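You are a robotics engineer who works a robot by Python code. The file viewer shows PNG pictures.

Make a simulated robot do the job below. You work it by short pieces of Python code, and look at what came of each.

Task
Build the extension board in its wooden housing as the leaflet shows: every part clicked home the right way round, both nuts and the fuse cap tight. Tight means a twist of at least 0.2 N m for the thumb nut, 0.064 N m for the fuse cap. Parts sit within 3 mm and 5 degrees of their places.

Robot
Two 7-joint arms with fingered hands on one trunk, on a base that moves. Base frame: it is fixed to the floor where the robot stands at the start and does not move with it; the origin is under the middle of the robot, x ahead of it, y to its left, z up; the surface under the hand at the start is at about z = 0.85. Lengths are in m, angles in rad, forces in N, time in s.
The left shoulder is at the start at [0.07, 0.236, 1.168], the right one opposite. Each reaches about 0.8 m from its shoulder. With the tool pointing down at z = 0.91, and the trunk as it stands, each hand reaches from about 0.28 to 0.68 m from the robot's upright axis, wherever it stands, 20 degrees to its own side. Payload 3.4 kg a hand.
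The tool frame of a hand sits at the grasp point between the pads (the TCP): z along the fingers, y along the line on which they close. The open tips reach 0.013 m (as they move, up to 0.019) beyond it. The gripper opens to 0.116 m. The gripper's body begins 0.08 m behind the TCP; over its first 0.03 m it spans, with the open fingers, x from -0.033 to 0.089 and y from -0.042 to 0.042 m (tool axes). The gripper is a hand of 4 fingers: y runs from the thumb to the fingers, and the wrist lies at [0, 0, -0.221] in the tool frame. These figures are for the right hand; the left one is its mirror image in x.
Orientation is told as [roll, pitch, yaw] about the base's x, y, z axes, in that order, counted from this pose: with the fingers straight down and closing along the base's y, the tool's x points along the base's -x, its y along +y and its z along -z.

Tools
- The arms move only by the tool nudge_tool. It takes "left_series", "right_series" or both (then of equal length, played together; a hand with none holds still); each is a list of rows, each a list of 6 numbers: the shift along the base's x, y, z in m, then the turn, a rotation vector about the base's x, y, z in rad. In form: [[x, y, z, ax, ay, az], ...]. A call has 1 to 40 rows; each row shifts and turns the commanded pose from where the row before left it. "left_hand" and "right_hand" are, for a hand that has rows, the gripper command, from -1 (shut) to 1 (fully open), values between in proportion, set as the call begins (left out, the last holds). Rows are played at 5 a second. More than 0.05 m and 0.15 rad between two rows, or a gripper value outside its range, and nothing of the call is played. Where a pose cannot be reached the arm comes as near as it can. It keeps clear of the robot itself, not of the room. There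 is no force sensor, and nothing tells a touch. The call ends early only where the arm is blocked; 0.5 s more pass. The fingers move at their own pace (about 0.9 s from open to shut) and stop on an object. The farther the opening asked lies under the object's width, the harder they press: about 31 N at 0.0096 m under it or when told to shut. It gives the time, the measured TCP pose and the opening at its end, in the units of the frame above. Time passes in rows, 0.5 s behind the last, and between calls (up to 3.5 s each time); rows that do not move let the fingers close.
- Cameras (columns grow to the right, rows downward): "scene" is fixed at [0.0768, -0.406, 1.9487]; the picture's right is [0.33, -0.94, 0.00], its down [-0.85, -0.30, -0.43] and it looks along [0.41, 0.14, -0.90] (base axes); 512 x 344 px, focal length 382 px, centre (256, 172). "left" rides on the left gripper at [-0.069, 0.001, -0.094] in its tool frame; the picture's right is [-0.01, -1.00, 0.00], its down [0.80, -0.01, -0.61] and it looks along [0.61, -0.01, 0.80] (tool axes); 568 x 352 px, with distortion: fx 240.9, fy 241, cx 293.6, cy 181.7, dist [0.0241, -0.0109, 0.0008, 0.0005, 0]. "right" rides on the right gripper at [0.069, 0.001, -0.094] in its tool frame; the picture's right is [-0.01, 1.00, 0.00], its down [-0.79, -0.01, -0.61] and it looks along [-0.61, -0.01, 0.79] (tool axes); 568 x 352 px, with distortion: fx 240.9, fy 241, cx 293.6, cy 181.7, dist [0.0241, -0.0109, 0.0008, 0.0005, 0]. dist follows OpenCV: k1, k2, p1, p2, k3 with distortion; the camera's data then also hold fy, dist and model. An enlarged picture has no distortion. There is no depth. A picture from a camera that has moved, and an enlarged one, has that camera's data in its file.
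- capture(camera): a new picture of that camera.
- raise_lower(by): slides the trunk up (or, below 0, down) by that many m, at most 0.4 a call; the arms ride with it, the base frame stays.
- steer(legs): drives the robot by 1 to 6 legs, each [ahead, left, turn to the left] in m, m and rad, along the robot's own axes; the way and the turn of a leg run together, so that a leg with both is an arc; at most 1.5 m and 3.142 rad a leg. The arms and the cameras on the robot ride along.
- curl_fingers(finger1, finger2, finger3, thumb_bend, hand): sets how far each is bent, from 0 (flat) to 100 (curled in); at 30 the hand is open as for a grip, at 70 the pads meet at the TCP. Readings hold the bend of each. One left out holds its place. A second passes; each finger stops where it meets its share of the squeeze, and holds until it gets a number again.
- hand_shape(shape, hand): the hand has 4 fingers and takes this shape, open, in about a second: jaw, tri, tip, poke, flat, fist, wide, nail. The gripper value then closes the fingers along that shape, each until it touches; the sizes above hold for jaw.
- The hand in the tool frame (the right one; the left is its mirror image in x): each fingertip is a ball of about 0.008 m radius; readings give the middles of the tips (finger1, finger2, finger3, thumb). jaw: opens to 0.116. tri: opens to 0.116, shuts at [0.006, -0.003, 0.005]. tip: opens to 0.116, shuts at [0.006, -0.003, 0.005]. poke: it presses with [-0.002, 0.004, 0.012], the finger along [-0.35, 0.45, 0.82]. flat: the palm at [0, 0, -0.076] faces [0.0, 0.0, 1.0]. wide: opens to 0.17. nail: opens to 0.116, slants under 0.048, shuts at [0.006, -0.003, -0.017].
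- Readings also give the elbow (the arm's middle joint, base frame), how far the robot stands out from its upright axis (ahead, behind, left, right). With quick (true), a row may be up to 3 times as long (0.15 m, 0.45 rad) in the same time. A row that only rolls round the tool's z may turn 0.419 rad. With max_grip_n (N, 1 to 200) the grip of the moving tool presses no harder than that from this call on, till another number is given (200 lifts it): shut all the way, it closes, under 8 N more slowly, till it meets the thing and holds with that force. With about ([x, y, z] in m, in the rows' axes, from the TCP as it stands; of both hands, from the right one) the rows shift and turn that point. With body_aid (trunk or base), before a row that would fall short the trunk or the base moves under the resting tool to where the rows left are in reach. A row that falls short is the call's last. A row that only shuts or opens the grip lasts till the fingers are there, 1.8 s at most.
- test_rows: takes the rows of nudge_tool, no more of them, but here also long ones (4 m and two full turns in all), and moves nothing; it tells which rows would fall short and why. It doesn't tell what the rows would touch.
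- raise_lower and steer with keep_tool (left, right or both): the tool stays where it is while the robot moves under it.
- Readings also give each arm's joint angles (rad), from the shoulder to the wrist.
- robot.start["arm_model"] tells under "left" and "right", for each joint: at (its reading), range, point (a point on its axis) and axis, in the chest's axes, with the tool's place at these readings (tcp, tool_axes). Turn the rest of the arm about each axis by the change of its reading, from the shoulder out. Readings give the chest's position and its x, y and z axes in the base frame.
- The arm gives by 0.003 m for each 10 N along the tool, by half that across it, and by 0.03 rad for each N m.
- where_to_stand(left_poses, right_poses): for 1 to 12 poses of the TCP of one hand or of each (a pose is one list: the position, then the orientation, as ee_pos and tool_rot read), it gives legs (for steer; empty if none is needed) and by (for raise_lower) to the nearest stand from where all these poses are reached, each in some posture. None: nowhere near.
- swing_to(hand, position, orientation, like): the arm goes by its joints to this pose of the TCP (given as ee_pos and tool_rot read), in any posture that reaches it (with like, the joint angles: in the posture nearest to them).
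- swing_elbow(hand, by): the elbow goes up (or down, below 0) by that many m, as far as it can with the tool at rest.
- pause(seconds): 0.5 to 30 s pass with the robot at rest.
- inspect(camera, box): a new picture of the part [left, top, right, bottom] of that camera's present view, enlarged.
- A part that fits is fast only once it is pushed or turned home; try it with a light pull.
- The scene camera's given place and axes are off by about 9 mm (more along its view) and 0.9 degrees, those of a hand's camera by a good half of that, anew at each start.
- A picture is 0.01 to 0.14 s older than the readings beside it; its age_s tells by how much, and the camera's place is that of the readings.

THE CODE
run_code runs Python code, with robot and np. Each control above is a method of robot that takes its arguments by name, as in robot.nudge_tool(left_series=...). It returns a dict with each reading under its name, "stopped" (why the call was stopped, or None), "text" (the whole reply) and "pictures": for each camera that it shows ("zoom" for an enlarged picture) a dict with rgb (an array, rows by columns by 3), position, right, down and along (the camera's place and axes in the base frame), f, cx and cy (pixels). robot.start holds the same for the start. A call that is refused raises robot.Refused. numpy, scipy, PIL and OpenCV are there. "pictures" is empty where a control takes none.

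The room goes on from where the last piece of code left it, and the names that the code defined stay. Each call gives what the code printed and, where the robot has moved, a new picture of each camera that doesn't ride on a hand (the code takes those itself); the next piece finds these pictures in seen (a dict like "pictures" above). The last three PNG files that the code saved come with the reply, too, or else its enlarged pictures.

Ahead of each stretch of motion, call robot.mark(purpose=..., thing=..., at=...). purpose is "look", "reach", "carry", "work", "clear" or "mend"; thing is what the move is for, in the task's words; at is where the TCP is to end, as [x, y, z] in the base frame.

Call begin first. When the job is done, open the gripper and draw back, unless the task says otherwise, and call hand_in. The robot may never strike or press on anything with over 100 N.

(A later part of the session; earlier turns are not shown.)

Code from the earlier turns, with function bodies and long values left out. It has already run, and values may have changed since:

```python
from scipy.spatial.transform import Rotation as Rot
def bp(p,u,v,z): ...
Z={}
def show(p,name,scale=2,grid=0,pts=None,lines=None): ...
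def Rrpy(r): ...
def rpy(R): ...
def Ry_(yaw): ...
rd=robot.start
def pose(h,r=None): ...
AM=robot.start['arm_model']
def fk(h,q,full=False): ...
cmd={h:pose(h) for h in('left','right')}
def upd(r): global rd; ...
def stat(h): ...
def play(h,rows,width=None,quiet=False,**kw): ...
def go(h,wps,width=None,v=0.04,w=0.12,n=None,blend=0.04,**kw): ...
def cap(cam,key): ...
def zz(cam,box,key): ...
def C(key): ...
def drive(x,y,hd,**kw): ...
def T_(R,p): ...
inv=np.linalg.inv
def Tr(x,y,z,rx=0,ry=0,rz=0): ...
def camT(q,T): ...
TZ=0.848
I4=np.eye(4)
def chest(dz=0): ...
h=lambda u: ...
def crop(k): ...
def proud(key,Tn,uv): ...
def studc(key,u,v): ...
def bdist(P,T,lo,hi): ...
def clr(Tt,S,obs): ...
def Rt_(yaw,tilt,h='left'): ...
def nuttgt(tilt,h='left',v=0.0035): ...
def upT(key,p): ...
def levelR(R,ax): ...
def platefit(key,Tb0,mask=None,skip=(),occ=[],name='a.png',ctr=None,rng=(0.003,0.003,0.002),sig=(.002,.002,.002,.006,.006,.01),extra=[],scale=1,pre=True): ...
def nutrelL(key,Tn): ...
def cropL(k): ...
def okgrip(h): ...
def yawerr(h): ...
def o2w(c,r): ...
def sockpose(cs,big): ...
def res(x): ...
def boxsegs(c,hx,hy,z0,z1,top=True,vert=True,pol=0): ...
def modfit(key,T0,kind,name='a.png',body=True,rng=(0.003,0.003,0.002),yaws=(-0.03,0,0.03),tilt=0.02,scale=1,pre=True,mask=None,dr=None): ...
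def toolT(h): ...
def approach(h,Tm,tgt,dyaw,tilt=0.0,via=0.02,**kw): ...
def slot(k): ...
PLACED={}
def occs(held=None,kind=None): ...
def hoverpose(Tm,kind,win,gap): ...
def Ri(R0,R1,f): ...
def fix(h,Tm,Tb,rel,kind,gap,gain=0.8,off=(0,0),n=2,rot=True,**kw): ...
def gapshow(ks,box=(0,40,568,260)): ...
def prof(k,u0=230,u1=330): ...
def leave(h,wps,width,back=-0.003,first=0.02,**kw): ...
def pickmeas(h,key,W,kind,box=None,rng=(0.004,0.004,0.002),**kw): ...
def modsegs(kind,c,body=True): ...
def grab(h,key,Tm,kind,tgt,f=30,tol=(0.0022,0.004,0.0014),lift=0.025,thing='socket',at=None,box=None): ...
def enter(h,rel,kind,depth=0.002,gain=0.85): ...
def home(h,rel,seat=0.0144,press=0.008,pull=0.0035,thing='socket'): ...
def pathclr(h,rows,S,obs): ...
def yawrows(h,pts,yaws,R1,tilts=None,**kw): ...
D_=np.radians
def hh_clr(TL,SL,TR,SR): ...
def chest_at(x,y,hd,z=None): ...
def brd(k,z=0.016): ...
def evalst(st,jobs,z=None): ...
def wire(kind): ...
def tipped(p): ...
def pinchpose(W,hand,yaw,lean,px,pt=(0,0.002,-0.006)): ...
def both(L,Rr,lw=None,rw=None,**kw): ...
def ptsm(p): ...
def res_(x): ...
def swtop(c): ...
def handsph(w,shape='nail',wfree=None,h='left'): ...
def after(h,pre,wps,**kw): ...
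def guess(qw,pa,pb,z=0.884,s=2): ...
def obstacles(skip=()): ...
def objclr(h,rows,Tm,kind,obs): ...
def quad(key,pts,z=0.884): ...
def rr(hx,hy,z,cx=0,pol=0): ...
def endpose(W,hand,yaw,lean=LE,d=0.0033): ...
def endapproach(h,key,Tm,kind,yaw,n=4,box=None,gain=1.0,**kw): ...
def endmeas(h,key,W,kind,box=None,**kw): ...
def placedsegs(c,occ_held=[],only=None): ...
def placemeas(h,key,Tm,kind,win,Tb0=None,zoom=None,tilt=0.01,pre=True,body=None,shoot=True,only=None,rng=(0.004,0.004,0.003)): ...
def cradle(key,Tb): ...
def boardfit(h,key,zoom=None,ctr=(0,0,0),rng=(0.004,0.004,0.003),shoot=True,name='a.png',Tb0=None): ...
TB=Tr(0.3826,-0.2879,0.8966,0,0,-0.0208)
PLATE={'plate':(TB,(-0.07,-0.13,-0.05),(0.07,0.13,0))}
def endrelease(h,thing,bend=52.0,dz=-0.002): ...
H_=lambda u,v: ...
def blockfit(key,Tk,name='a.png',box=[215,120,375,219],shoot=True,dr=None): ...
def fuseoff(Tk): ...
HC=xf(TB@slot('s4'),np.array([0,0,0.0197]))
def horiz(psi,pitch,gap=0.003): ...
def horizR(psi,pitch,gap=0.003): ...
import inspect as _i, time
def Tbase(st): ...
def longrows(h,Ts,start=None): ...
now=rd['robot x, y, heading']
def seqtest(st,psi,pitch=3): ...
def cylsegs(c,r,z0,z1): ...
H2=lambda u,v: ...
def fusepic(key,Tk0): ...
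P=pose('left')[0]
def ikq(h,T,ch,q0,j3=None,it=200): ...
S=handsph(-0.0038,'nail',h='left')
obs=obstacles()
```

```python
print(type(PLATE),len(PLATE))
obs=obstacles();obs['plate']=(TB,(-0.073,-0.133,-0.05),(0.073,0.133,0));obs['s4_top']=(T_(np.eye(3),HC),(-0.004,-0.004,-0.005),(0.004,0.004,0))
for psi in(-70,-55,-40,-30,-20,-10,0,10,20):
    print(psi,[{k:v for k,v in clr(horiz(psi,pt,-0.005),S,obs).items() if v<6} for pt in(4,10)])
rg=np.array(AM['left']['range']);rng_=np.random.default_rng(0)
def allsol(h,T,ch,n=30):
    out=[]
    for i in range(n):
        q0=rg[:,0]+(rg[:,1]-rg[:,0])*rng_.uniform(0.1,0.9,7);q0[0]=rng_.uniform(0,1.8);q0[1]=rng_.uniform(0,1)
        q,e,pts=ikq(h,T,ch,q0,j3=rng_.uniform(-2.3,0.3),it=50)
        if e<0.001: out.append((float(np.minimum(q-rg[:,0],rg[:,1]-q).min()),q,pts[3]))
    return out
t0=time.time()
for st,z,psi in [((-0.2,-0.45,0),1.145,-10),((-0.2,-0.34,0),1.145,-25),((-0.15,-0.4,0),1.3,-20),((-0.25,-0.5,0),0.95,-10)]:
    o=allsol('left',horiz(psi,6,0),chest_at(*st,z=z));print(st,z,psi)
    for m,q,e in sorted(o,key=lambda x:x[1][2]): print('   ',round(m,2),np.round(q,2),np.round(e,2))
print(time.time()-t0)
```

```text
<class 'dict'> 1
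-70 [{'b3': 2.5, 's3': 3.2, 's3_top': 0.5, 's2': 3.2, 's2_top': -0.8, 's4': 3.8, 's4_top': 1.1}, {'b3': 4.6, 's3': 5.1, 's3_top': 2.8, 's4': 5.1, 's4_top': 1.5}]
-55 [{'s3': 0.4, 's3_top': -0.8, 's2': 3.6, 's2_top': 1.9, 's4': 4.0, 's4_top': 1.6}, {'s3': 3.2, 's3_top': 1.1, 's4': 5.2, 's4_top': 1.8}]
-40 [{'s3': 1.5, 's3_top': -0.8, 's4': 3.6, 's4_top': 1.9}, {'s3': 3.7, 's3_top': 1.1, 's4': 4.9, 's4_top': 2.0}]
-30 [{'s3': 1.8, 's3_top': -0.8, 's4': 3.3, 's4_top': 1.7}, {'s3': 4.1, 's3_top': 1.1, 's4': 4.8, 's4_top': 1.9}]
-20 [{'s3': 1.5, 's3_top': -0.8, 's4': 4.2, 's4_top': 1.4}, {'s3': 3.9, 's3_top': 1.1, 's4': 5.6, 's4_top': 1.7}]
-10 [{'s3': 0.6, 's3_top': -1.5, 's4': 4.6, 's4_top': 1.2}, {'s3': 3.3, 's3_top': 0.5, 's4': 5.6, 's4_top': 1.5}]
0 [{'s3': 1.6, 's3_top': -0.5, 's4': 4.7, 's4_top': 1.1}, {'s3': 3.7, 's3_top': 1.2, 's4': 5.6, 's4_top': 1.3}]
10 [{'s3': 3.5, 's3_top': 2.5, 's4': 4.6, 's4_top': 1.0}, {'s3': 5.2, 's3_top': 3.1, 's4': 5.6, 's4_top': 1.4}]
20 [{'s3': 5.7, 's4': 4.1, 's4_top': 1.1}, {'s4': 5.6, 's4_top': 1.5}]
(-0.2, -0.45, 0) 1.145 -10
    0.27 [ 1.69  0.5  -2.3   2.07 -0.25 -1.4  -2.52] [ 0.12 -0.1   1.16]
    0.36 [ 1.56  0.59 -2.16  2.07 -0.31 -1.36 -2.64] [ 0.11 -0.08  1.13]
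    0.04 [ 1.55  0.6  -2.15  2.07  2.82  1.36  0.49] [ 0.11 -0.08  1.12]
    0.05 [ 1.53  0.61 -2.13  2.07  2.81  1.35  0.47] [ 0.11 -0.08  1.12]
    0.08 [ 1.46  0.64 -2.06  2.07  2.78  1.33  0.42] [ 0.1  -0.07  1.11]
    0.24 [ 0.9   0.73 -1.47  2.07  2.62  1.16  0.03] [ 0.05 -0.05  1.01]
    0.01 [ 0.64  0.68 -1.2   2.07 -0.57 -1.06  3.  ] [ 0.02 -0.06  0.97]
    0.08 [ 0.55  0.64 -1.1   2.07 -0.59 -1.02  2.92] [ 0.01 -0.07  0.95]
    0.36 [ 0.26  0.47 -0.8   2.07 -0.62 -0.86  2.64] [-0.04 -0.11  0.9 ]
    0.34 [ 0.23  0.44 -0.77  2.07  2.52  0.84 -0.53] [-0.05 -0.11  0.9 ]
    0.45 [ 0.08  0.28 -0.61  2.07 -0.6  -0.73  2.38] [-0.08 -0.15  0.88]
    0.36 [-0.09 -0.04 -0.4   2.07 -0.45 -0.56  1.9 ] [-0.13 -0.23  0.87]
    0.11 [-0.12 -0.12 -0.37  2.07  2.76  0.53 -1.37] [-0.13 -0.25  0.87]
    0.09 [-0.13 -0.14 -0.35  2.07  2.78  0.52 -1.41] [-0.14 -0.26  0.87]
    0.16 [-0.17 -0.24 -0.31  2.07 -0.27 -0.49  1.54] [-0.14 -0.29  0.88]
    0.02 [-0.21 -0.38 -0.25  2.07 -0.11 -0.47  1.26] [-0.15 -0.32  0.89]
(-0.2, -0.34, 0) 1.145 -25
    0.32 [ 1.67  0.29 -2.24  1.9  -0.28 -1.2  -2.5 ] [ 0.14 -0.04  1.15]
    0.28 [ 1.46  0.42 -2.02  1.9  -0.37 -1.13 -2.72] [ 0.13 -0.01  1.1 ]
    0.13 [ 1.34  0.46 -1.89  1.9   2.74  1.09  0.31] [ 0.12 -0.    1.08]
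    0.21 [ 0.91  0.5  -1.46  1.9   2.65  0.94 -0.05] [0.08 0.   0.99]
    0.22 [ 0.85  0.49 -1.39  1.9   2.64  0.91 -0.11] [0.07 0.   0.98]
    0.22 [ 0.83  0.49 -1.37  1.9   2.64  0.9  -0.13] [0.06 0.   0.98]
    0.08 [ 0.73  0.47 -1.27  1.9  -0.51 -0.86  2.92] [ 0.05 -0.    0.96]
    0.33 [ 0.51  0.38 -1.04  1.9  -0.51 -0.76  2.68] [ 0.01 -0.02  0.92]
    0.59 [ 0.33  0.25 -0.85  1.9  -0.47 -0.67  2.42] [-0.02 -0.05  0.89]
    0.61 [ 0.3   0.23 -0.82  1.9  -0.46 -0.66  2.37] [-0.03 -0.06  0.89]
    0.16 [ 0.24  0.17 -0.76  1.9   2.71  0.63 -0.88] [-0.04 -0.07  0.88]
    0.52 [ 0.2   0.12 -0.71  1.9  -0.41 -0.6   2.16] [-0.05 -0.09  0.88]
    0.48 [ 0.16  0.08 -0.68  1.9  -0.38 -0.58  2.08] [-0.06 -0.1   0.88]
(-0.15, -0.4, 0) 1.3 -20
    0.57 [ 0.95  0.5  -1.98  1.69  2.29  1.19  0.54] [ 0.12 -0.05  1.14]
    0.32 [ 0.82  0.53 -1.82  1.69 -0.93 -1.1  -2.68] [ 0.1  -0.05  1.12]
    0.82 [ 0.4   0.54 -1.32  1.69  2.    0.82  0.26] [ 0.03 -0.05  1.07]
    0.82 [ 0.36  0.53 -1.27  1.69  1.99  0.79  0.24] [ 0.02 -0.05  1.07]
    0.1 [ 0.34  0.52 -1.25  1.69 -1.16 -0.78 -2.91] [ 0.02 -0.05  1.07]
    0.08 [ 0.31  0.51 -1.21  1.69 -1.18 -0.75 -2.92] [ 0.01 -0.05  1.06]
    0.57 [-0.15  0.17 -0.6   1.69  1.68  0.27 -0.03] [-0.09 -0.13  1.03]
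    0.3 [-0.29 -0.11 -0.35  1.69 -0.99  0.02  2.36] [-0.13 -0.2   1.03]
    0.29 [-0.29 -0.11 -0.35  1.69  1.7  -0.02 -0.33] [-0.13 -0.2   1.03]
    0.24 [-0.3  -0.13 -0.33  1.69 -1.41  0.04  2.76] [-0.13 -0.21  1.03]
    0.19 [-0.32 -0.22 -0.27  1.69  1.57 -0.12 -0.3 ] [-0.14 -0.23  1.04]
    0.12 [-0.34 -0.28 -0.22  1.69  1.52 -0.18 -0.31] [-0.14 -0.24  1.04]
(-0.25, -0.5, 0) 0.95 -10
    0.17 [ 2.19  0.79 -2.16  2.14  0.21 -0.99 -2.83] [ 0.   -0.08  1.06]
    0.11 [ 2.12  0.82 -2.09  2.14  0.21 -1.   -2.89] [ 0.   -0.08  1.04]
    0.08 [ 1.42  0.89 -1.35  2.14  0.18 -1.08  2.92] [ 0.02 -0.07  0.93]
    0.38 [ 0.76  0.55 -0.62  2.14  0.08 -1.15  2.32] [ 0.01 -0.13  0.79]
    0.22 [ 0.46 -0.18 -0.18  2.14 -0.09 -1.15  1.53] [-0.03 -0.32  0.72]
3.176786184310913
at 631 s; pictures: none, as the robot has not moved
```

```python
p=cap('right','fl0');show(p,'a.png',2)
PSI,PIT=15,5
qn=np.array(rd['left_joint angles'])
def jpath(h,q0,q1,ch,S,obs,n=15):
    out=[];cp,cR=ch
    for s in np.linspace(0,1,n):
        p,r=fk(h,q0+s*(q1-q0));T=T_(cR@r,cp+cR@p);c=clr(T,S,obs);k=min(c,key=c.get);out.append((np.round(T[:3,3],3),np.round(T[:3,2],2),k,c[k]))
    return out
obs['table']=(I4,(0.27,-2,0),(0.83,2,TZ))
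for st in[(-0.22,-0.55,0),(-0.25,-0.5,0),(-0.2,-0.6,0),(-0.2,-0.55,0.15)]:
    ch=chest_at(*st);print(st)
    for j3 in(-2.0,-2.2):
        for gap in(0.05,0):
            q1,e,pts=ikq('left',horiz(PSI,PIT,gap),ch,[1.6,0.6,-2.2,2.0,-0.3,-1.4,-2.6],j3);print('   ',gap,np.round(q1,2),round(e*1000,1),'elb',np.round(pts[3],2))
st=(-0.22,-0.55,0);ch=chest_at(*st);M=Tbase(st)@inv(Tbase(now))
q1,e,pts=ikq('left',horiz(PSI,PIT,0.05),ch,[1.6,0.6,-2.2,2.0,-0.3,-1.4,-2.6],-2.15)
for Ps,yw in[((0.583,0.108,0.95),70),((0.53,0.03,0.98),30),((0.50,-0.03,1.0),10)]:
    Ts=T_(Rt_(D_(yw),0,'left'),Ps);q0,e,_=ikq('left',Ts,chest(),qn);print(Ps,np.round(q0,2),e)
    for o in jpath('left',q0,q1,ch,S,obs,9): print('    ',*o)
```

```text
(-0.22, -0.55, 0)
    0.05 [ 1.57  0.7  -2.    2.09 -0.1  -1.66 -2.76] 0.0 elb [ 0.08 -0.16  1.13]
    0 [ 1.42  0.67 -2.    1.99 -0.22 -1.64 -2.72] 0.0 elb [ 0.08 -0.16  1.1 ]
    0.05 [ 1.76  0.61 -2.2   2.09  0.02 -1.66 -2.6 ] 0.0 elb [ 0.09 -0.17  1.17]
    0 [ 1.6   0.58 -2.2   1.99 -0.09 -1.67 -2.56] 0.0 elb [ 0.09 -0.18  1.13]
(-0.25, -0.5, 0)
    0.05 [ 1.59  0.48 -2.    1.89  0.01 -1.65 -2.73] 0.0 elb [ 0.08 -0.16  1.14]
    0 [ 1.45  0.45 -2.    1.8  -0.11 -1.63 -2.69] 0.0 elb [ 0.08 -0.17  1.1 ]
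    0.05 [ 1.78  0.38 -2.2   1.89  0.17 -1.63 -2.55] 0.0 elb [ 0.08 -0.18  1.18]
    0 [ 1.62  0.36 -2.2   1.8   0.05 -1.64 -2.53] 0.0 elb [ 0.09 -0.19  1.14]
(-0.2, -0.6, 0)
    0.05 [ 1.54  0.92 -2.    2.22 -0.21 -1.59 -2.8 ] 0.0 elb [ 0.06 -0.16  1.13]
    0 [ 1.39  0.88 -2.    2.12 -0.33 -1.58 -2.73] 0.0 elb [ 0.06 -0.17  1.1 ]
    0.05 [ 1.73  0.85 -2.2   2.22 -0.13 -1.61 -2.67] 0.0 elb [ 0.07 -0.17  1.16]
    0 [ 1.57  0.81 -2.2   2.12 -0.24 -1.62 -2.61] 0.0 elb [ 0.08 -0.18  1.13]
(-0.2, -0.55, 0.15)
    0.05 [ 1.58  0.5  -2.    2.01 -0.07 -1.63 -2.75] 0.0 elb [ 0.07 -0.16  1.13]
    0 [ 1.42  0.48 -2.    1.92 -0.2  -1.61 -2.73] 0.0 elb [ 0.07 -0.16  1.1 ]
    0.05 [ 1.78  0.39 -2.2   2.01  0.08 -1.62 -2.56] 0.0 elb [ 0.08 -0.18  1.18]
    0 [ 1.61  0.38 -2.2   1.92 -0.05 -1.63 -2.55] 0.0 elb [ 0.09 -0.19  1.14]
(0.583, 0.108, 0.95) [ 1.7   0.62 -1.85  0.52 -1.34  1.56 -0.47] 8.905465433074304e-06
     [ 0.389 -0.114  0.95 ] [ 0.  0. -1.] nutL 55.2
     [ 0.466 -0.204  0.944] [ 0.32 -0.16 -0.93] b1 32.7
     [ 0.51  -0.302  0.961] [ 0.55 -0.36 -0.76] b1 35.8
     [ 0.525 -0.386  0.991] [ 0.7  -0.5  -0.51] b3 63.2
     [ 0.519 -0.439  1.021] [ 0.8  -0.54 -0.26] leaf 80.4
     [ 0.501 -0.458  1.039] [ 0.89 -0.45 -0.08] s3_top 84.7
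     [ 0.471 -0.448  1.037] [ 0.97 -0.25 -0.  ] b4 75.6
     [ 0.424 -0.417  1.019] [ 1.   -0.01 -0.02] b4 62.5
     [ 0.358 -0.373  0.997] [ 0.96  0.26 -0.09] s4_top 55.3
(0.53, 0.03, 0.98) [ 1.85  0.89 -1.83  1.26 -1.39  1.59 -0.72] 4.3268911352758335e-06
     [ 0.335 -0.192  0.98 ] [-0.  0. -1.] s0_top 69.1
     [ 0.379 -0.297  0.969] [ 0.22 -0.28 -0.93] s2_top 51.9
     [ 0.403 -0.394  0.983] [ 0.38 -0.54 -0.75] s3_top 50.0
     [ 0.415 -0.466  1.012] [ 0.51 -0.7  -0.5 ] b4 67.2
     [ 0.423 -0.503  1.041] [ 0.65 -0.72 -0.25] nutR 97.1
     [ 0.428 -0.504  1.055] [ 0.8  -0.59 -0.08] nutR 108.3
     [ 0.425 -0.477  1.048] [ 0.93 -0.36 -0.01] b4 94.1
     [ 0.404 -0.43   1.024] [ 1.   -0.06 -0.04] s4_top 65.8
     [ 0.358 -0.373  0.997] [ 0.96  0.26 -0.09] s4_top 55.3
(0.5, -0.03, 1.0) [ 1.9   0.91 -1.8   1.5  -1.38  1.62 -0.84] 4.557103050446311e-06
     [ 0.305 -0.251  1.   ] [-0.  0. -1.] s1_top 89.4
     [ 0.333 -0.356  0.986] [ 0.15 -0.33 -0.93] s3_top 71.4
     [ 0.348 -0.448  0.998] [ 0.27 -0.61 -0.75] s4_top 64.2
     [ 0.36  -0.513  1.026] [ 0.4  -0.77 -0.49] nutR 94.0
     [ 0.377 -0.541  1.052] [ 0.56 -0.79 -0.25] nutR 122.9
     [ 0.396 -0.533  1.064] [ 0.75 -0.66 -0.08] nutR 126.3
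     [ 0.406 -0.496  1.053] [ 0.91 -0.41 -0.02] nutR 103.0
     [ 0.396 -0.439  1.026] [ 1.   -0.09 -0.04] s4_top 68.0
     [ 0.358 -0.373  0.997] [ 0.96  0.26 -0.09] s4_top 55.3
at 631 s; pictures: a.png
```

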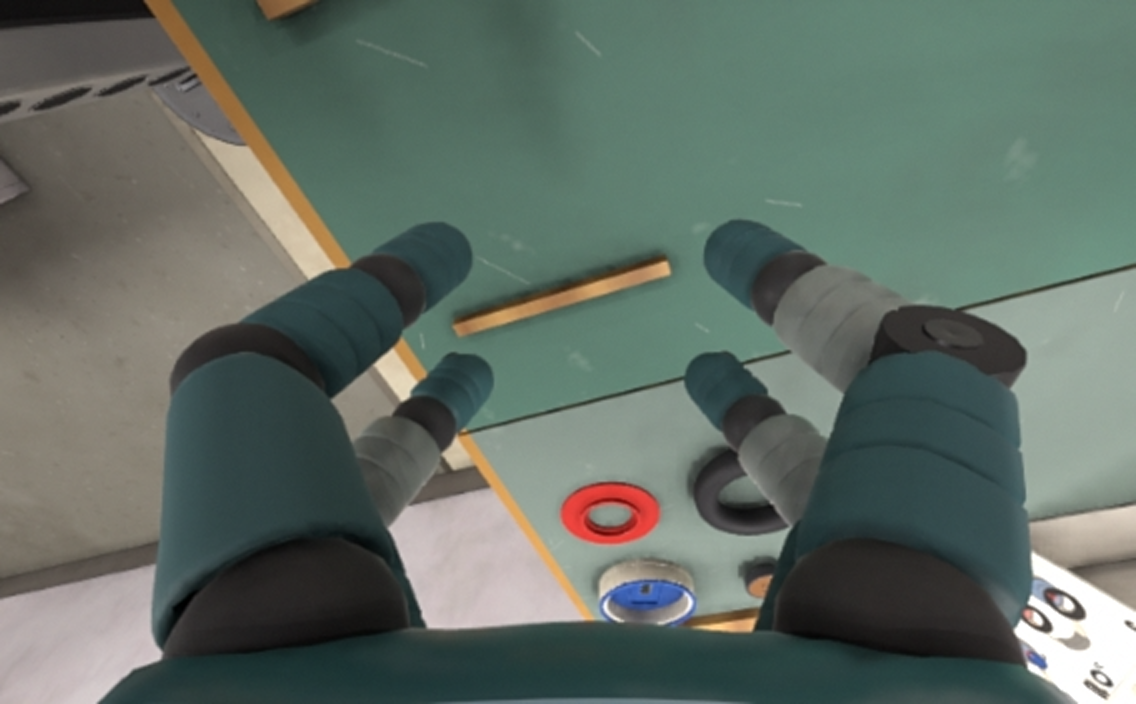

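```python
qq=C('fl0');print('wall foot',bp(qq,10,292,0),bp(qq,220,244,0))
ST=(-0.22,-0.55,0.0)
robot.mark(purpose='carry',thing='fuse',at=[0.358,-0.373,0.997])
P=cmd['left'][0]
go('left',[(P+[0,0,0.03],None),((0.54,0.04,0.99),Rt_(D_(35),0,'left'))],v=0.03,w=0.12)
drive(*ST)
zz('left',[235,170,355,244],'fz7z');show(Z['fz7z'],'b.png',2);print(rd['left_fingertips'])
```

```text
wall foot [-2.5327 -1.6149  0.    ] [-0.5245 -1.6593  0.    ]
left pos [0.5387 0.0393 0.9906] rot [0.002 0.002 0.612] err mm [-1.3 -0.7  0.6] erot [0.    0.003 0.001] w 0.0003 q [1.888, 0.871, -1.866, 1.19, -1.365, 1.602, -0.681]
base [-0.217, -0.555, -0.0] chest [-0.2161, -0.5516, 1.1439] t 636.6
left pos [ 0.3428 -0.1841  0.9901] rot [0.002 0.002 0.596] err mm [0. 0. 0.] erot [0. 0. 0.] w 0.0003 q [1.887, 0.871, -1.866, 1.189, -1.367, 1.6, -0.681]
  elbow [0.0399, -0.1241, 1.1969]
right pos [ 0.1952 -0.8287  0.9799] rot [ 0.     0.002 -1.922] err mm [0. 0. 0.] erot [0. 0. 0.] w 0.0531 q [1.499, 1.206, -1.302, 2.047, -1.501, 1.759, -1.946]
  elbow [-0.0299, -1.0327, 1.1457]
[[-0.0186, 0.0049, -0.0179], [0.0188, 0.0057, -0.0179], [0.0191, -0.006, -0.017], [-0.0193, -0.005, -0.0197]]
at 637 s; pictures: scene, b.png
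```

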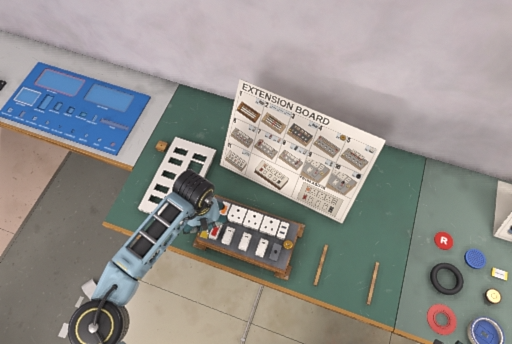

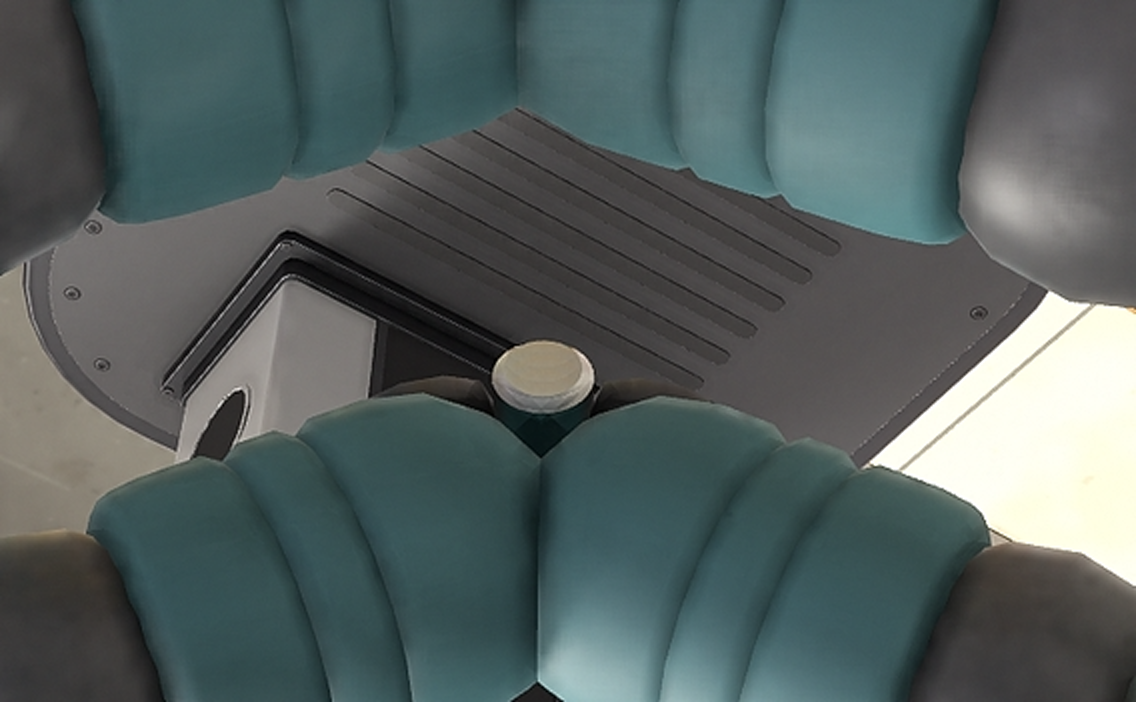

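```python
ch=chest();Tg=horiz(PSI,PIT,0.045)
q1,e,pts=ikq('left',Tg,ch,[1.6,0.6,-2.2,2.0,-0.3,-1.4,-2.6],-2.2);print(np.round(q1,2),e)
J=jpath('left',np.array(rd['left_joint angles']),q1,ch,S,obs,13);print(min(o[3] for o in J))
o_=[float(x) for x in rpy(Tg[:3,:3])];print(o_,np.abs(Rrpy(o_)-Tg[:3,:3]).max())
assert min(o[3] for o in J)>40 and np.abs(Rrpy(o_)-Tg[:3,:3]).max()<1e-3
robot.mark(purpose='carry',thing='fuse',at=[float(x) for x in Tg[:3,3]])
r=upd(robot.swing_to(hand='left',position=[float(x) for x in Tg[:3,3]],orientation=o_,like=[float(x) for x in q1]))
cmd['left']=(Tg[:3,3].copy(),Tg[:3,:3].copy());stat('left');print(rd['time'],rd['left_elbow'],rd['left_fingertips'],rd['chest position'])
p=cap('left','fz8');show(p,'a.png',2)
zz('left',[235,170,355,244],'fz8z');show(Z['fz8z'],'b.png',2)
```

```text
[ 1.74  0.62 -2.2   2.08  0.01 -1.65 -2.6 ] 2.087947319087969e-06
50.4
[2.220446049250313e-16, -1.4835298641951802, 0.2617993877991492] 1.1102230246251565e-16
left pos [ 0.3589 -0.3738  0.9926] rot [ 0.028 -1.483  0.233] err mm [ 0.7 -0.7  0.4] erot [ 0.002  0.001 -0.001] w 0.0003 q [1.735, 0.62, -2.199, 2.084, 0.0, -1.662, -2.601]
640.2 [0.089, -0.1754, 1.1705] [[-0.0186, 0.0049, -0.0179], [0.0195, 0.004, -0.0188], [0.0189, -0.0039, -0.0192], [-0.0193, -0.005, -0.0197]] [-0.2158, -0.5517, 1.1473]
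at 640 s; pictures: scene, a.png, b.png
```

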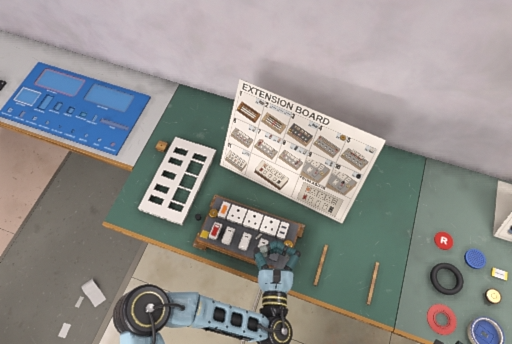

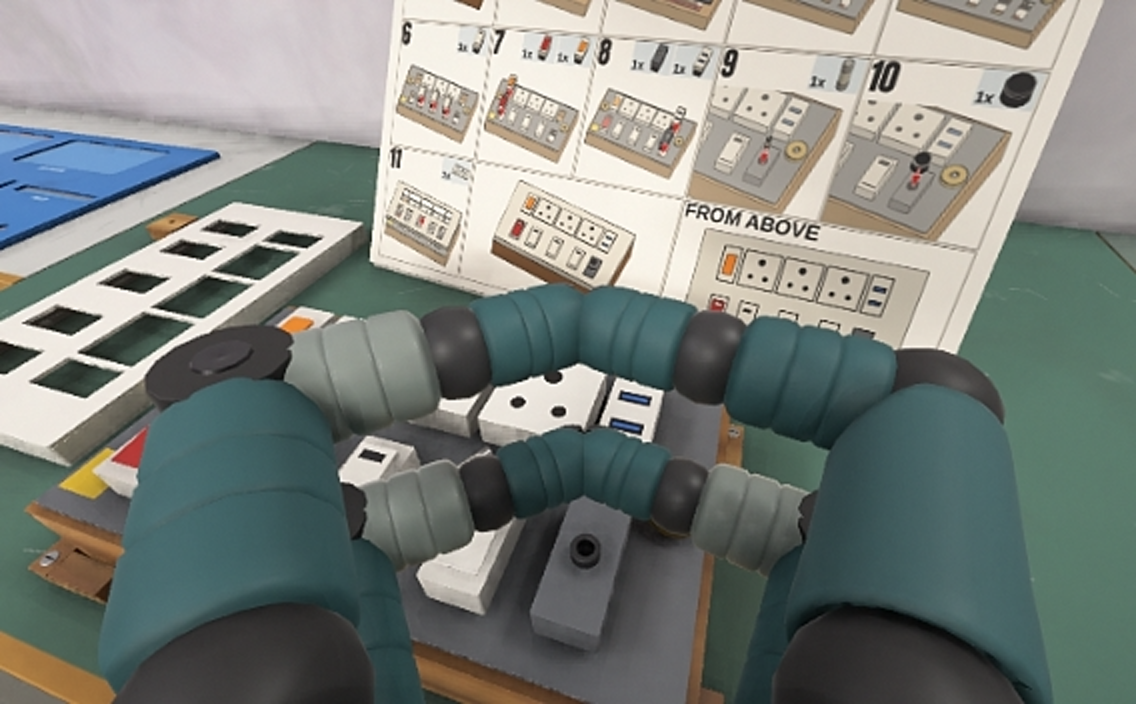

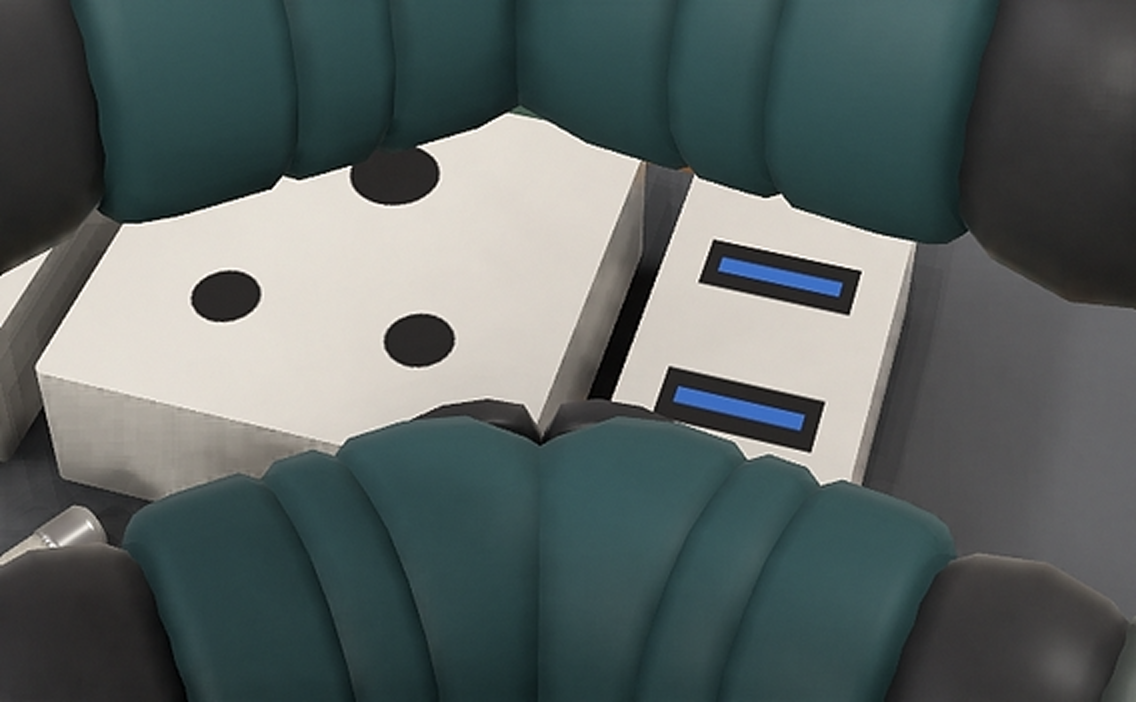

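```python
zz('left',[190,200,290,262],'fz9z');show(Z['fz9z'],'a.png',2)
zz('scene',[220,205,310,265],'fs9z');show(Z['fs9z'],'b.png',2)
```

```text
at 640 s; pictures: a.png, b.png
```

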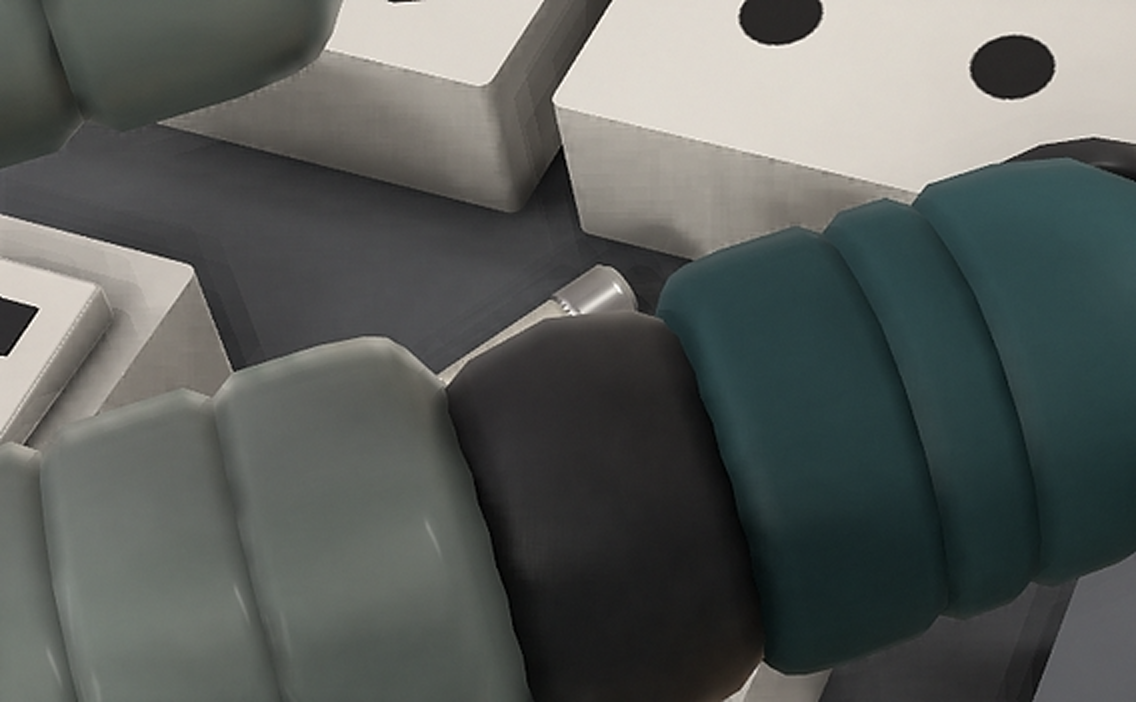

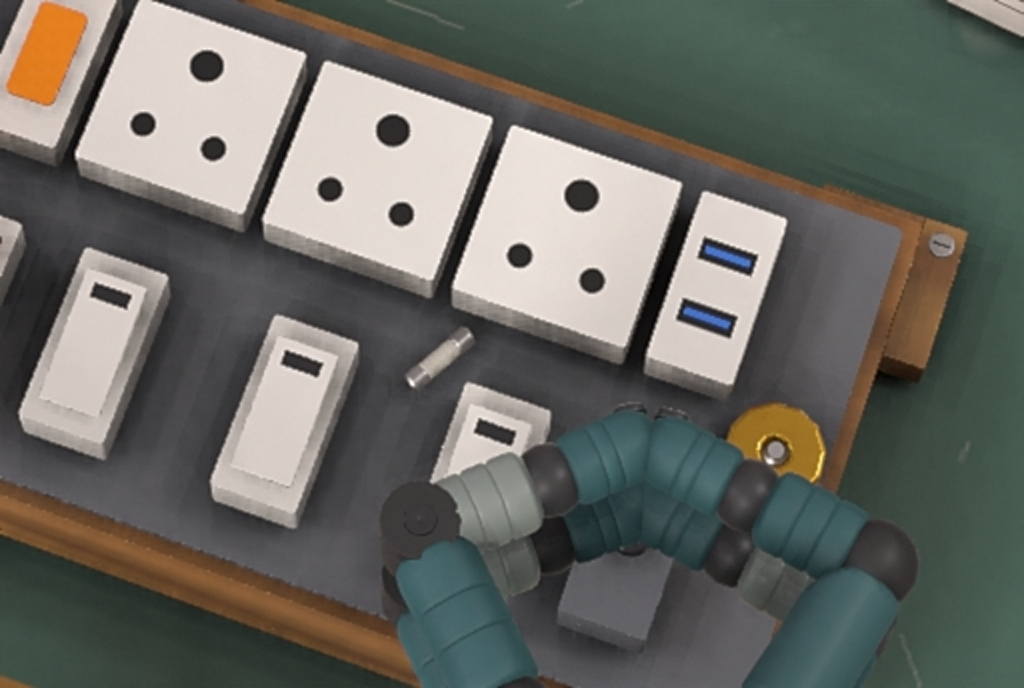

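```python
qs=camT(C('fs9z'),TB)
# reference corners of module tops to correct the scene camera locally
ref=[((466,381),(-0.033+0.0225,-0.05+0.011)),((551,409),(-0.033+0.0225,-0.05-0.011)),((275,314),(-0.033+0.0225,0.011)),((359,342),(-0.033+0.0225,-0.011)),((511,125),(0.033+0.0225,-0.05+0.0225)),((682,181),(0.033+0.0225,-0.05-0.0225)),((452,290),(0.033-0.0225,-0.05+0.0225))]
E=[]
for (u,v),xy in ref:
    X=bp(qs,*H2(u,v),0.015);E.append(X[:2]-xy);print(np.round(X*1000,1),np.round(E[-1]*1000,1))
off=np.median(E,0)
fa=bp(qs,*H2(411,381),0.0026);fb=bp(qs,*H2(469,334),0.0026);fa[:2]-=off;fb[:2]-=off
print('fuse ends board',fa*1000,fb*1000,np.linalg.norm(fb-fa),np.degrees(np.arctan2(*(fb-fa)[1::-1])))
print({k:np.round(T[:3,3]*1000,1) for k,(kd,T) in PLACED.items()})
ql=camT(C('fz9z'),TB);print('left cam: end',bp(ql,*H2(618,284),0.0026)*1000,'b3 corner',bp(ql,*H2(552,100),0.015)*1000,bp(ql,*H2(583,233),0)*1000,'s2 corner',bp(ql,*H2(192,264),0.015)*1000)
```

```text
[-11.  -40.8  15. ] [-0.5 -1.8]
[-10.5 -62.6  15. ] [ 0.  -1.6]
[-11.1   9.1  15. ] [-0.6 -1.9]
[-10.7 -12.8  15. ] [-0.2 -1.8]
[ 54.9 -29.3  15. ] [-0.6 -1.8]
[ 55.5 -74.3  15. ] [ 0.  -1.8]
[  9.5 -29.8  15. ] [-1.  -2.3]
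fuse ends board [-11.7678 -25.1302   2.6   ] [  4.388  -34.6094   2.6   ] 0.018731367748146294 -30.40169364425663
{'b2': array([33.,  0., 15.]), 'b1': array([33., 50., 15.]), 'b3': array([ 33., -50.,  15.]), 's3': array([-32.9, -50. ,  15. ]), 's2': array([-32.9,   0. ,  15. ]), 's1': array([-32.9,  50. ,  15. ]), 'b0': array([33., 89., 15.]), 's0': array([-32.9,  89. ,  15. ]), 'b4': array([ 33., -89.,  15.]), 's4': array([-32.9, -89. ,  15. ])}
left cam: end [  8.8777 -31.1962   2.6   ] b3 corner [ 14.968  -24.6922  15.    ] [ 14.3675 -25.1798   0.    ] s2 corner [-6.5448 -7.1098 15.    ]
at 640 s; pictures: none, as the robot has not moved
```

```python
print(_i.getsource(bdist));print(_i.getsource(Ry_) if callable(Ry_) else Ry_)
def nailsph(b,bf=None,h='right'):
    """nail shape; b: half distance of the far pair's ball centres, bf: of the camera pair"""
    S=[];cs=-1 if h=='left' else 1
    for sx in(1,-1):
        bb=b if (sx!=cs or bf is None) else bf
        for sy in(1,-1):
            t=np.array([sx*0.019,sy*bb,-0.017]);dj=t+[0,sy*0.0174,-0.0077];k=t+[0,sy*0.047,-0.0205];bs=np.array([sx*0.019,sy*0.029,-0.08])
            for s in np.linspace(0,1,7): S+=[(*(t+s*(dj-t)),0.0081+0.0007*s),(*(dj+s*(k-dj)),0.0088+0.0006*s),(*(k+s*(bs-k)),0.0115)]
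            S+=[(*(t+[d,-sy*e,0.0115]),0.0007) for d,e in((-0.004,0.0025),(0,0.0035),(0.004,0.0025))]
    S+=[(x,y,z,0.015) for x in(-0.019,0,0.019) for y in(-0.028,0,0.028) for z in(-0.092,-0.11)]
    S+=[(0,0,z,0.04) for z in(-0.135,-0.16)]+[(0,0,-0.221,0.06)]
    S+=[(cs*0.075,0,-0.103,0.018),(cs*0.06,0,-0.125,0.012)]
    return np.array(S)
FC=np.array([-0.0037,-0.0299,0.0]);FD=np.array([np.cos(D_(-30.4)),np.sin(D_(-30.4)),0])
obsB={k:(inv(TB)@v[0],v[1],v[2]) for k,v in obstacles().items() if k in('b2','b3','b4','b1','s2','s3','s4','s1','s2_top','s3_top','s4_top','nutR')}
NT=np.array([-0.019,0,-0.0048])   # right hand, far pair: middle between the nail tips
def chpose(t,az,lean,roll=0,dz=0):
    R=Rt_(D_(az+180),D_(lean),'right')@Rot.from_rotvec([D_(roll),0,0]).as_matrix()
    X=FC+t*FD+[0,0,0.004*abs(np.sin(D_(lean)))+dz];return T_(R,X-R@NT)
print(np.round(chpose(0,0,27),3))
res=[]
S1,S2=nailsph(0.011),nailsph(0.0058,0.005)
for lean in(-30,-27,-24,-21,24,26,28,30,33):
  for az in range(-24,17,3):
    for t in np.arange(-0.008,0.0081,0.001):
        T=chpose(t,az,lean) if lean>0 else chpose(t,az+180,-lean)
        c1=clr(T,S1,obsB);c2=clr(T,S2,obsB);c={k:min(c1[k],c2[k]) for k in c1};k=min(c,key=c.get);res.append((c[k],lean,az,round(t*1000),k))
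for L in(-30,-27,-24,-21,24,26,28,30,33): print(sorted([r for r in res if r[1]==L],reverse=True)[:5])
```

```text
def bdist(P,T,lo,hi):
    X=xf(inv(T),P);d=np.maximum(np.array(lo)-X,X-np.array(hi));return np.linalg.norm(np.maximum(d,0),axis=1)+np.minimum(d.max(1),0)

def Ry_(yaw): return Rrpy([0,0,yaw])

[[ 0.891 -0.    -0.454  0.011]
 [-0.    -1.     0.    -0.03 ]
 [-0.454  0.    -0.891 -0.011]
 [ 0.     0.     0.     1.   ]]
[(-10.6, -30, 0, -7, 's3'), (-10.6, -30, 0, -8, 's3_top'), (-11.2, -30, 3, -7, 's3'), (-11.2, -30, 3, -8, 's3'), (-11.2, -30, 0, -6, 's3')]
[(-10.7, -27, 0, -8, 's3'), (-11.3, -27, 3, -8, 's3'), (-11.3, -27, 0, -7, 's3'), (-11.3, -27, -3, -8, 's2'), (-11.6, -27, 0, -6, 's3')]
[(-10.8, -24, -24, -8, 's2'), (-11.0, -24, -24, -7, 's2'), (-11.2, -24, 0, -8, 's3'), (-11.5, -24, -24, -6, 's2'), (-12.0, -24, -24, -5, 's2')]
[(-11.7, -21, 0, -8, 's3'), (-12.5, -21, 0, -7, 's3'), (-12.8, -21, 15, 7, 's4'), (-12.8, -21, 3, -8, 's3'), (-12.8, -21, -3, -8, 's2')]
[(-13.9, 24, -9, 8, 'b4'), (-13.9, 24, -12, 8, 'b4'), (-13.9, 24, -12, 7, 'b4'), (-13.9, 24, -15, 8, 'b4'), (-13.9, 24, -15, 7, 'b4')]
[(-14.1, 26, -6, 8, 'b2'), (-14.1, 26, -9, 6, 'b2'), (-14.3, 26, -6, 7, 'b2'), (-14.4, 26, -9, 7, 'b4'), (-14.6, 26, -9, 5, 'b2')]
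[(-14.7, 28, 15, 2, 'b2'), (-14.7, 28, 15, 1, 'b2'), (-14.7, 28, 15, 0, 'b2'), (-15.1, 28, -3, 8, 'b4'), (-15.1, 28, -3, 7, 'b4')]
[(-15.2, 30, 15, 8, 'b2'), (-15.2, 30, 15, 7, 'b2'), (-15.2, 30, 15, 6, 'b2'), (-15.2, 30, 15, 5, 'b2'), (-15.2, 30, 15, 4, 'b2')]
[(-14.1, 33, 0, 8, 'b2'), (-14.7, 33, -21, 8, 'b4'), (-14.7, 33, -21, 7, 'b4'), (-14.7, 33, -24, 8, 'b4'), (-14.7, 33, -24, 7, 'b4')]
at 640 s; pictures: none, as the robot has not moved
```

```python
def chpose(t,az,lean,roll=0,dz=0):
    R=Rt_(D_(az+180),D_(-lean),'right')@Rot.from_rotvec([D_(roll),0,0]).as_matrix()
    X=FC+t*FD+[0,0,0.004*abs(np.sin(D_(lean)))+dz];return T_(R,X-R@NT)
res=[]
for side,leans in((180,(16,18,20,22,24,27)),(0,(22,24,26,28,30))):
 for lean in leans:
  for az in range(-24,17,3):
    for t in np.arange(-0.008,0.0081,0.001):
        T=chpose(t,az+side,lean)
        c1=clr(T,S1,obsB);c2=clr(T,S2,obsB);c={k:min(c1[k],c2[k]) for k in c1};k=min(c,key=c.get);res.append((c[k],side,lean,az,round(t*1000),k))
  print(sorted([r for r in res if r[1]==side and r[2]==lean],reverse=True)[:6])
```

```text
[(-1.9, 180, 16, -6, -3, 's3'), (-2.0, 180, 16, -6, -2, 's3_top'), (-2.1, 180, 16, -9, -1, 's2_top'), (-2.2, 180, 16, -9, 0, 'b2'), (-2.3, 180, 16, -3, -4, 's3_top'), (-2.3, 180, 16, -6, -1, 's3_top')]
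[(-0.9, 180, 18, -6, -2, 's3_top'), (-1.1, 180, 18, -6, -1, 's3_top'), (-1.3, 180, 18, -3, -3, 's3_top'), (-1.4, 180, 18, -3, -2, 's3_top'), (-1.4, 180, 18, -6, -3, 's3'), (-1.5, 180, 18, -9, -2, 's3')]
[(-0.3, 180, 20, -3, -2, 's3_top'), (-0.4, 180, 20, -3, -3, 's3'), (-0.5, 180, 20, -3, -1, 's3_top'), (-0.7, 180, 20, 0, -4, 's3'), (-0.8, 180, 20, 0, -3, 's3_top'), (-0.8, 180, 20, -6, -2, 'b2')]
[(0.4, 180, 22, 0, -3, 's3_top'), (0.2, 180, 22, 0, -2, 's3_top'), (0.1, 180, 22, 0, -1, 's3_top'), (0.0, 180, 22, -3, -3, 's3'), (-0.2, 180, 22, 3, -3, 's3'), (-0.2, 180, 22, -3, -2, 'b2')]
[(1.0, 180, 24, 0, -3, 's3'), (0.4, 180, 24, 0, -2, 'b2'), (0.1, 180, 24, 0, -4, 's3'), (0.0, 180, 24, 3, -4, 's2'), (-0.1, 180, 24, 3, -3, 'b3'), (-0.1, 180, 24, -3, -3, 'b2')]
[(0.7, 180, 27, 0, -4, 's3'), (0.2, 180, 27, 0, -3, 'b2'), (-0.1, 180, 27, 3, -5, 's2'), (-0.1, 180, 27, 0, -5, 's3'), (-0.3, 180, 27, 3, -4, 'b3'), (-0.3, 180, 27, -3, -4, 'b2')]
[(-1.1, 0, 22, 0, 8, 's3'), (-1.8, 0, 22, 0, 7, 's3'), (-2.2, 0, 22, 3, 8, 's2'), (-2.2, 0, 22, -3, 8, 's3'), (-2.6, 0, 22, 0, 6, 's3'), (-2.9, 0, 22, 3, 7, 's2')]
[(-1.6, 0, 24, 0, 8, 's3'), (-2.4, 0, 24, 0, 7, 's3'), (-2.7, 0, 24, 3, 8, 's2'), (-2.7, 0, 24, -3, 8, 's3'), (-3.1, 0, 24, 0, 6, 's3'), (-3.4, 0, 24, 3, 7, 's2')]
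[(-2.2, 0, 26, 0, 8, 's3'), (-2.9, 0, 26, 0, 7, 's3'), (-3.3, 0, 26, 3, 8, 's2'), (-3.3, 0, 26, -3, 8, 's3'), (-3.7, 0, 26, 0, 6, 's3'), (-4.0, 0, 26, 3, 7, 's2')]
[(-2.8, 0, 28, 0, 8, 's3'), (-3.5, 0, 28, 0, 7, 's3'), (-3.8, 0, 28, 3, 8, 's2'), (-3.8, 0, 28, -3, 8, 's3'), (-4.2, 0, 28, 0, 6, 's3'), (-4.5, 0, 28, 3, 7, 's2')]
[(-3.4, 0, 30, 0, 8, 's3'), (-4.0, 0, 30, 0, 7, 's3'), (-4.4, 0, 30, 3, 8, 's2'), (-4.4, 0, 30, -3, 8, 's3'), (-4.8, 0, 30, 0, 6, 's3'), (-5.0, 0, 30, 3, 7, 's2')]
at 640 s; pictures: none, as the robot has not moved
```

```python
now=rd['robot x, y, heading']
NPR=np.array([-0.033,0,-0.008])
Tch=TB@chpose(-0.003,180,25)
def Tv(P,az,lean=0): return T_(Rt_(D_(az+180),D_(-lean),'right'),P)
SR=nailsph(0.0058,0.005,'right')
for psi in(40,60,75,90,100,110): print(psi,[{k:v for k,v in clr(horizR(psi,pt,-0.005),SR,obs).items() if v<8} for pt in(4,10)])
def track(h,Ts,ch,q,n=8):
    out=[];cp,cR=ch;p,r=fk(h,q);T0=T_(cR@r,cp+cR@p)
    for T in Ts:
        rv=Rot.from_matrix(T[:3,:3]@T0[:3,:3].T).as_rotvec();mm=9;em=0
        for s in np.arange(1,n+1)/n:
            Ti=T_(Rot.from_rotvec(rv*s).as_matrix()@T0[:3,:3],T0[:3,3]+s*(T[:3,3]-T0[:3,3]));q,e,pts=ikq(h,Ti,ch,q,it=25);mm=min(mm,np.minimum(q-rg[:,0],rg[:,1]-q).min());em=max(em,e)
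        out.append((np.round(q,2),round(float(mm),2),round(em*1000,1),np.round(pts[3],2)));T0=T
    return out
def seqR(st,psi):
    Tt=Tv((0.41,-0.585,0.853),180)
    return [Tv((0.37,-0.55,1.0),-20),Tv((0.37,-0.42,0.99),-110),Tr(0,0,0.04)@Tch,Tch,Tr(0,0,0.03)@Tch,Tr(0,0,0.05)@Tt,Tt,Tr(0,0,0.06)@Tt,Tr(0.06,-0.1,0)@horizR(psi,6,0.01),horizR(psi,6,0.01),horizR(psi,6,-0.006)]
for st,psi in[((-0.05,-0.3,0),90),((-0.05,-0.3,0),75),((-0.03,-0.22,0),80),((-0.1,-0.3,0),80),((-0.02,-0.34,0),100)]:
    M=Tbase(now)@inv(Tbase(st));Ts=seqR(st,psi)
    r=robot.test_rows(right_series=longrows('right',[M@T for T in Ts]));print(st,psi,r['text'].split('\n')[0][:300])
    for i,o in enumerate(track('right',Ts,chest_at(*st),np.array(rd['right_joint angles']))):
        if i in(3,6,8,10): print('    ',i,*o)
```

```text
40 [{'s4': 6.1, 's4_top': 3.0}, {'s4': 7.0, 's4_top': 3.2}]
60 [{'s4': 6.1, 's4_top': 2.7}, {'s4': 7.0, 's4_top': 3.1}]
75 [{'s4': 6.1, 's4_top': 2.4}, {'s4': 7.0, 's4_top': 2.8}]
90 [{'s4': 6.1, 's4_top': 2.4}, {'s4': 7.0, 's4_top': 2.7}]
100 [{'b4': 5.6, 's4': 6.1, 's4_top': 2.4}, {'b4': 7.7, 's4': 7.0, 's4_top': 2.7}]
110 [{'b4': 4.2, 's4': 6.1, 's4_top': 2.5}, {'b4': 7.1, 's4': 7.0, 's4_top': 2.9}]
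(-0.05, -0.3, 0) 90 every row is in reach
     3 [ 1.45  0.26 -1.55  1.36 -1.29  1.73  2.72] 0.23 0.0 [ 0.29 -0.58  1.12]
     6 [ 1.41  1.09 -1.6   1.81 -1.68  1.42  2.29] 0.49 0.1 [ 0.17 -0.76  1.12]
     8 [ 1.01  1.17 -1.36  1.56 -0.2   1.15  2.84] 0.16 0.1 [ 0.13 -0.77  1.08]
     10 [ 0.92  1.15 -1.4   1.91 -0.23  0.78  2.8 ] 0.16 0.0 [ 0.13 -0.77  1.07]
(-0.05, -0.3, 0) 75 every row is in reach
     3 [ 1.45  0.26 -1.55  1.36 -1.29  1.73  2.72] 0.23 0.0 [ 0.29 -0.58  1.12]
     6 [ 1.41  1.09 -1.6   1.81 -1.68  1.42  2.29] 0.49 0.1 [ 0.17 -0.76  1.12]
     8 [ 0.93  1.33 -1.36  1.81 -0.05  0.82  2.74] 0.21 0.1 [ 0.1  -0.79  1.1 ]
     10 [ 0.81  1.27 -1.38  2.12 -0.01  0.45  2.58] 0.37 0.0 [ 0.1  -0.78  1.08]
(-0.03, -0.22, 0) 80 every row is in reach
     3 [ 1.43  0.56 -1.54  1.64 -1.3   1.74  2.7 ] 0.22 0.0 [ 0.28 -0.57  1.12]
     6 [ 1.37  1.3  -1.57  1.81 -1.67  1.4   2.09] 0.49 0.1 [ 0.14 -0.71  1.13]
     8 [ 1.02  1.41 -1.48  1.63 -0.04  1.16  2.71] 0.29 0.1 [ 0.1  -0.72  1.11]
     10 [ 0.94  1.46 -1.53  2.03  0.    0.8   2.56] 0.4 0.0 [ 0.08 -0.72  1.11]
(-0.1, -0.3, 0) 80 every row is in reach
     3 [ 1.44  0.13 -1.5   1.04 -1.36  1.81  2.54] 0.14 0.0 [ 0.24 -0.54  1.11]
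     6 [ 1.38  0.94 -1.53  1.56 -1.68  1.45  2.19] 0.46 0.1 [ 0.15 -0.74  1.11]
     8 [ 0.86  1.09 -1.14  1.5  -0.28  1.02  2.93] 0.07 0.1 [ 0.09 -0.76  1.06]
     10 [ 0.76  1.09 -1.19  1.86 -0.31  0.65  2.9 ] 0.06 0.0 [ 0.08 -0.76  1.05]
(-0.02, -0.34, 0) 100 every row is in reach
     3 [ 1.47  0.18 -1.58  1.41 -1.25  1.66  2.83] 0.15 0.0 [ 0.32 -0.59  1.12]
     6 [ 1.46  1.08 -1.67  1.96 -1.7   1.41  2.46] 0.51 0.1 [ 0.2  -0.8   1.13]
     8 [ 1.08  1.1  -1.45  1.6  -0.23  1.21  2.85] 0.15 0.0 [ 0.18 -0.8   1.08]
     10 [ 1.01  1.04 -1.5   1.9  -0.29  0.84  2.85] 0.12 0.0 [ 0.19 -0.79  1.06]
at 640 s; pictures: scene
```

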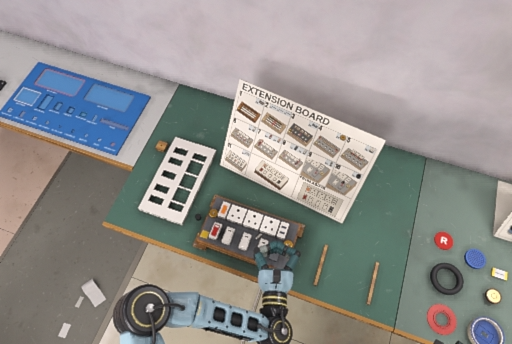

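```python
ST=(-0.03,-0.22,0.0)
# left hand's sweep while the base moves
Tl=toolT('left');d=np.array([ST[0]-now[0],ST[1]-now[1],0]);SL=nailsph(0.005,0.005,'left')
print(min(min(clr(Tr(*(d*s))@Tl,SL,obs).values()) for s in np.linspace(0,1,12)))
robot.mark(purpose='mend',thing='fuse',at=[float(x) for x in Tch[:3,3]])
drive(*ST)
zz('scene',[220,205,310,265],'fs10z');show(Z['fs10z'],'b.png',2)
```

```text
47.7
base [-0.0303, -0.2081, 0.007] chest [-0.0408, -0.1906, 1.1493] t 643.6
left pos [ 0.5386 -0.0266  0.9939] rot [ 0.001 -1.484  0.272] err mm [0. 0. 0.] erot [0. 0. 0.] w 0.0003 q [1.716, 0.557, -2.176, 2.033, 0.03, -1.67, -2.618]
  elbow [0.2763, 0.1544, 1.1624]
right pos [ 0.3812 -0.4842  0.9834] rot [ 0.003  0.    -1.915] err mm [0. 0. 0.] erot [0. 0. 0.] w 0.0531 q [1.475, 1.237, -1.312, 2.009, -1.515, 1.726, -2.018]
  elbow [0.1574, -0.6939, 1.1418]
at 644 s; pictures: scene, b.png
```

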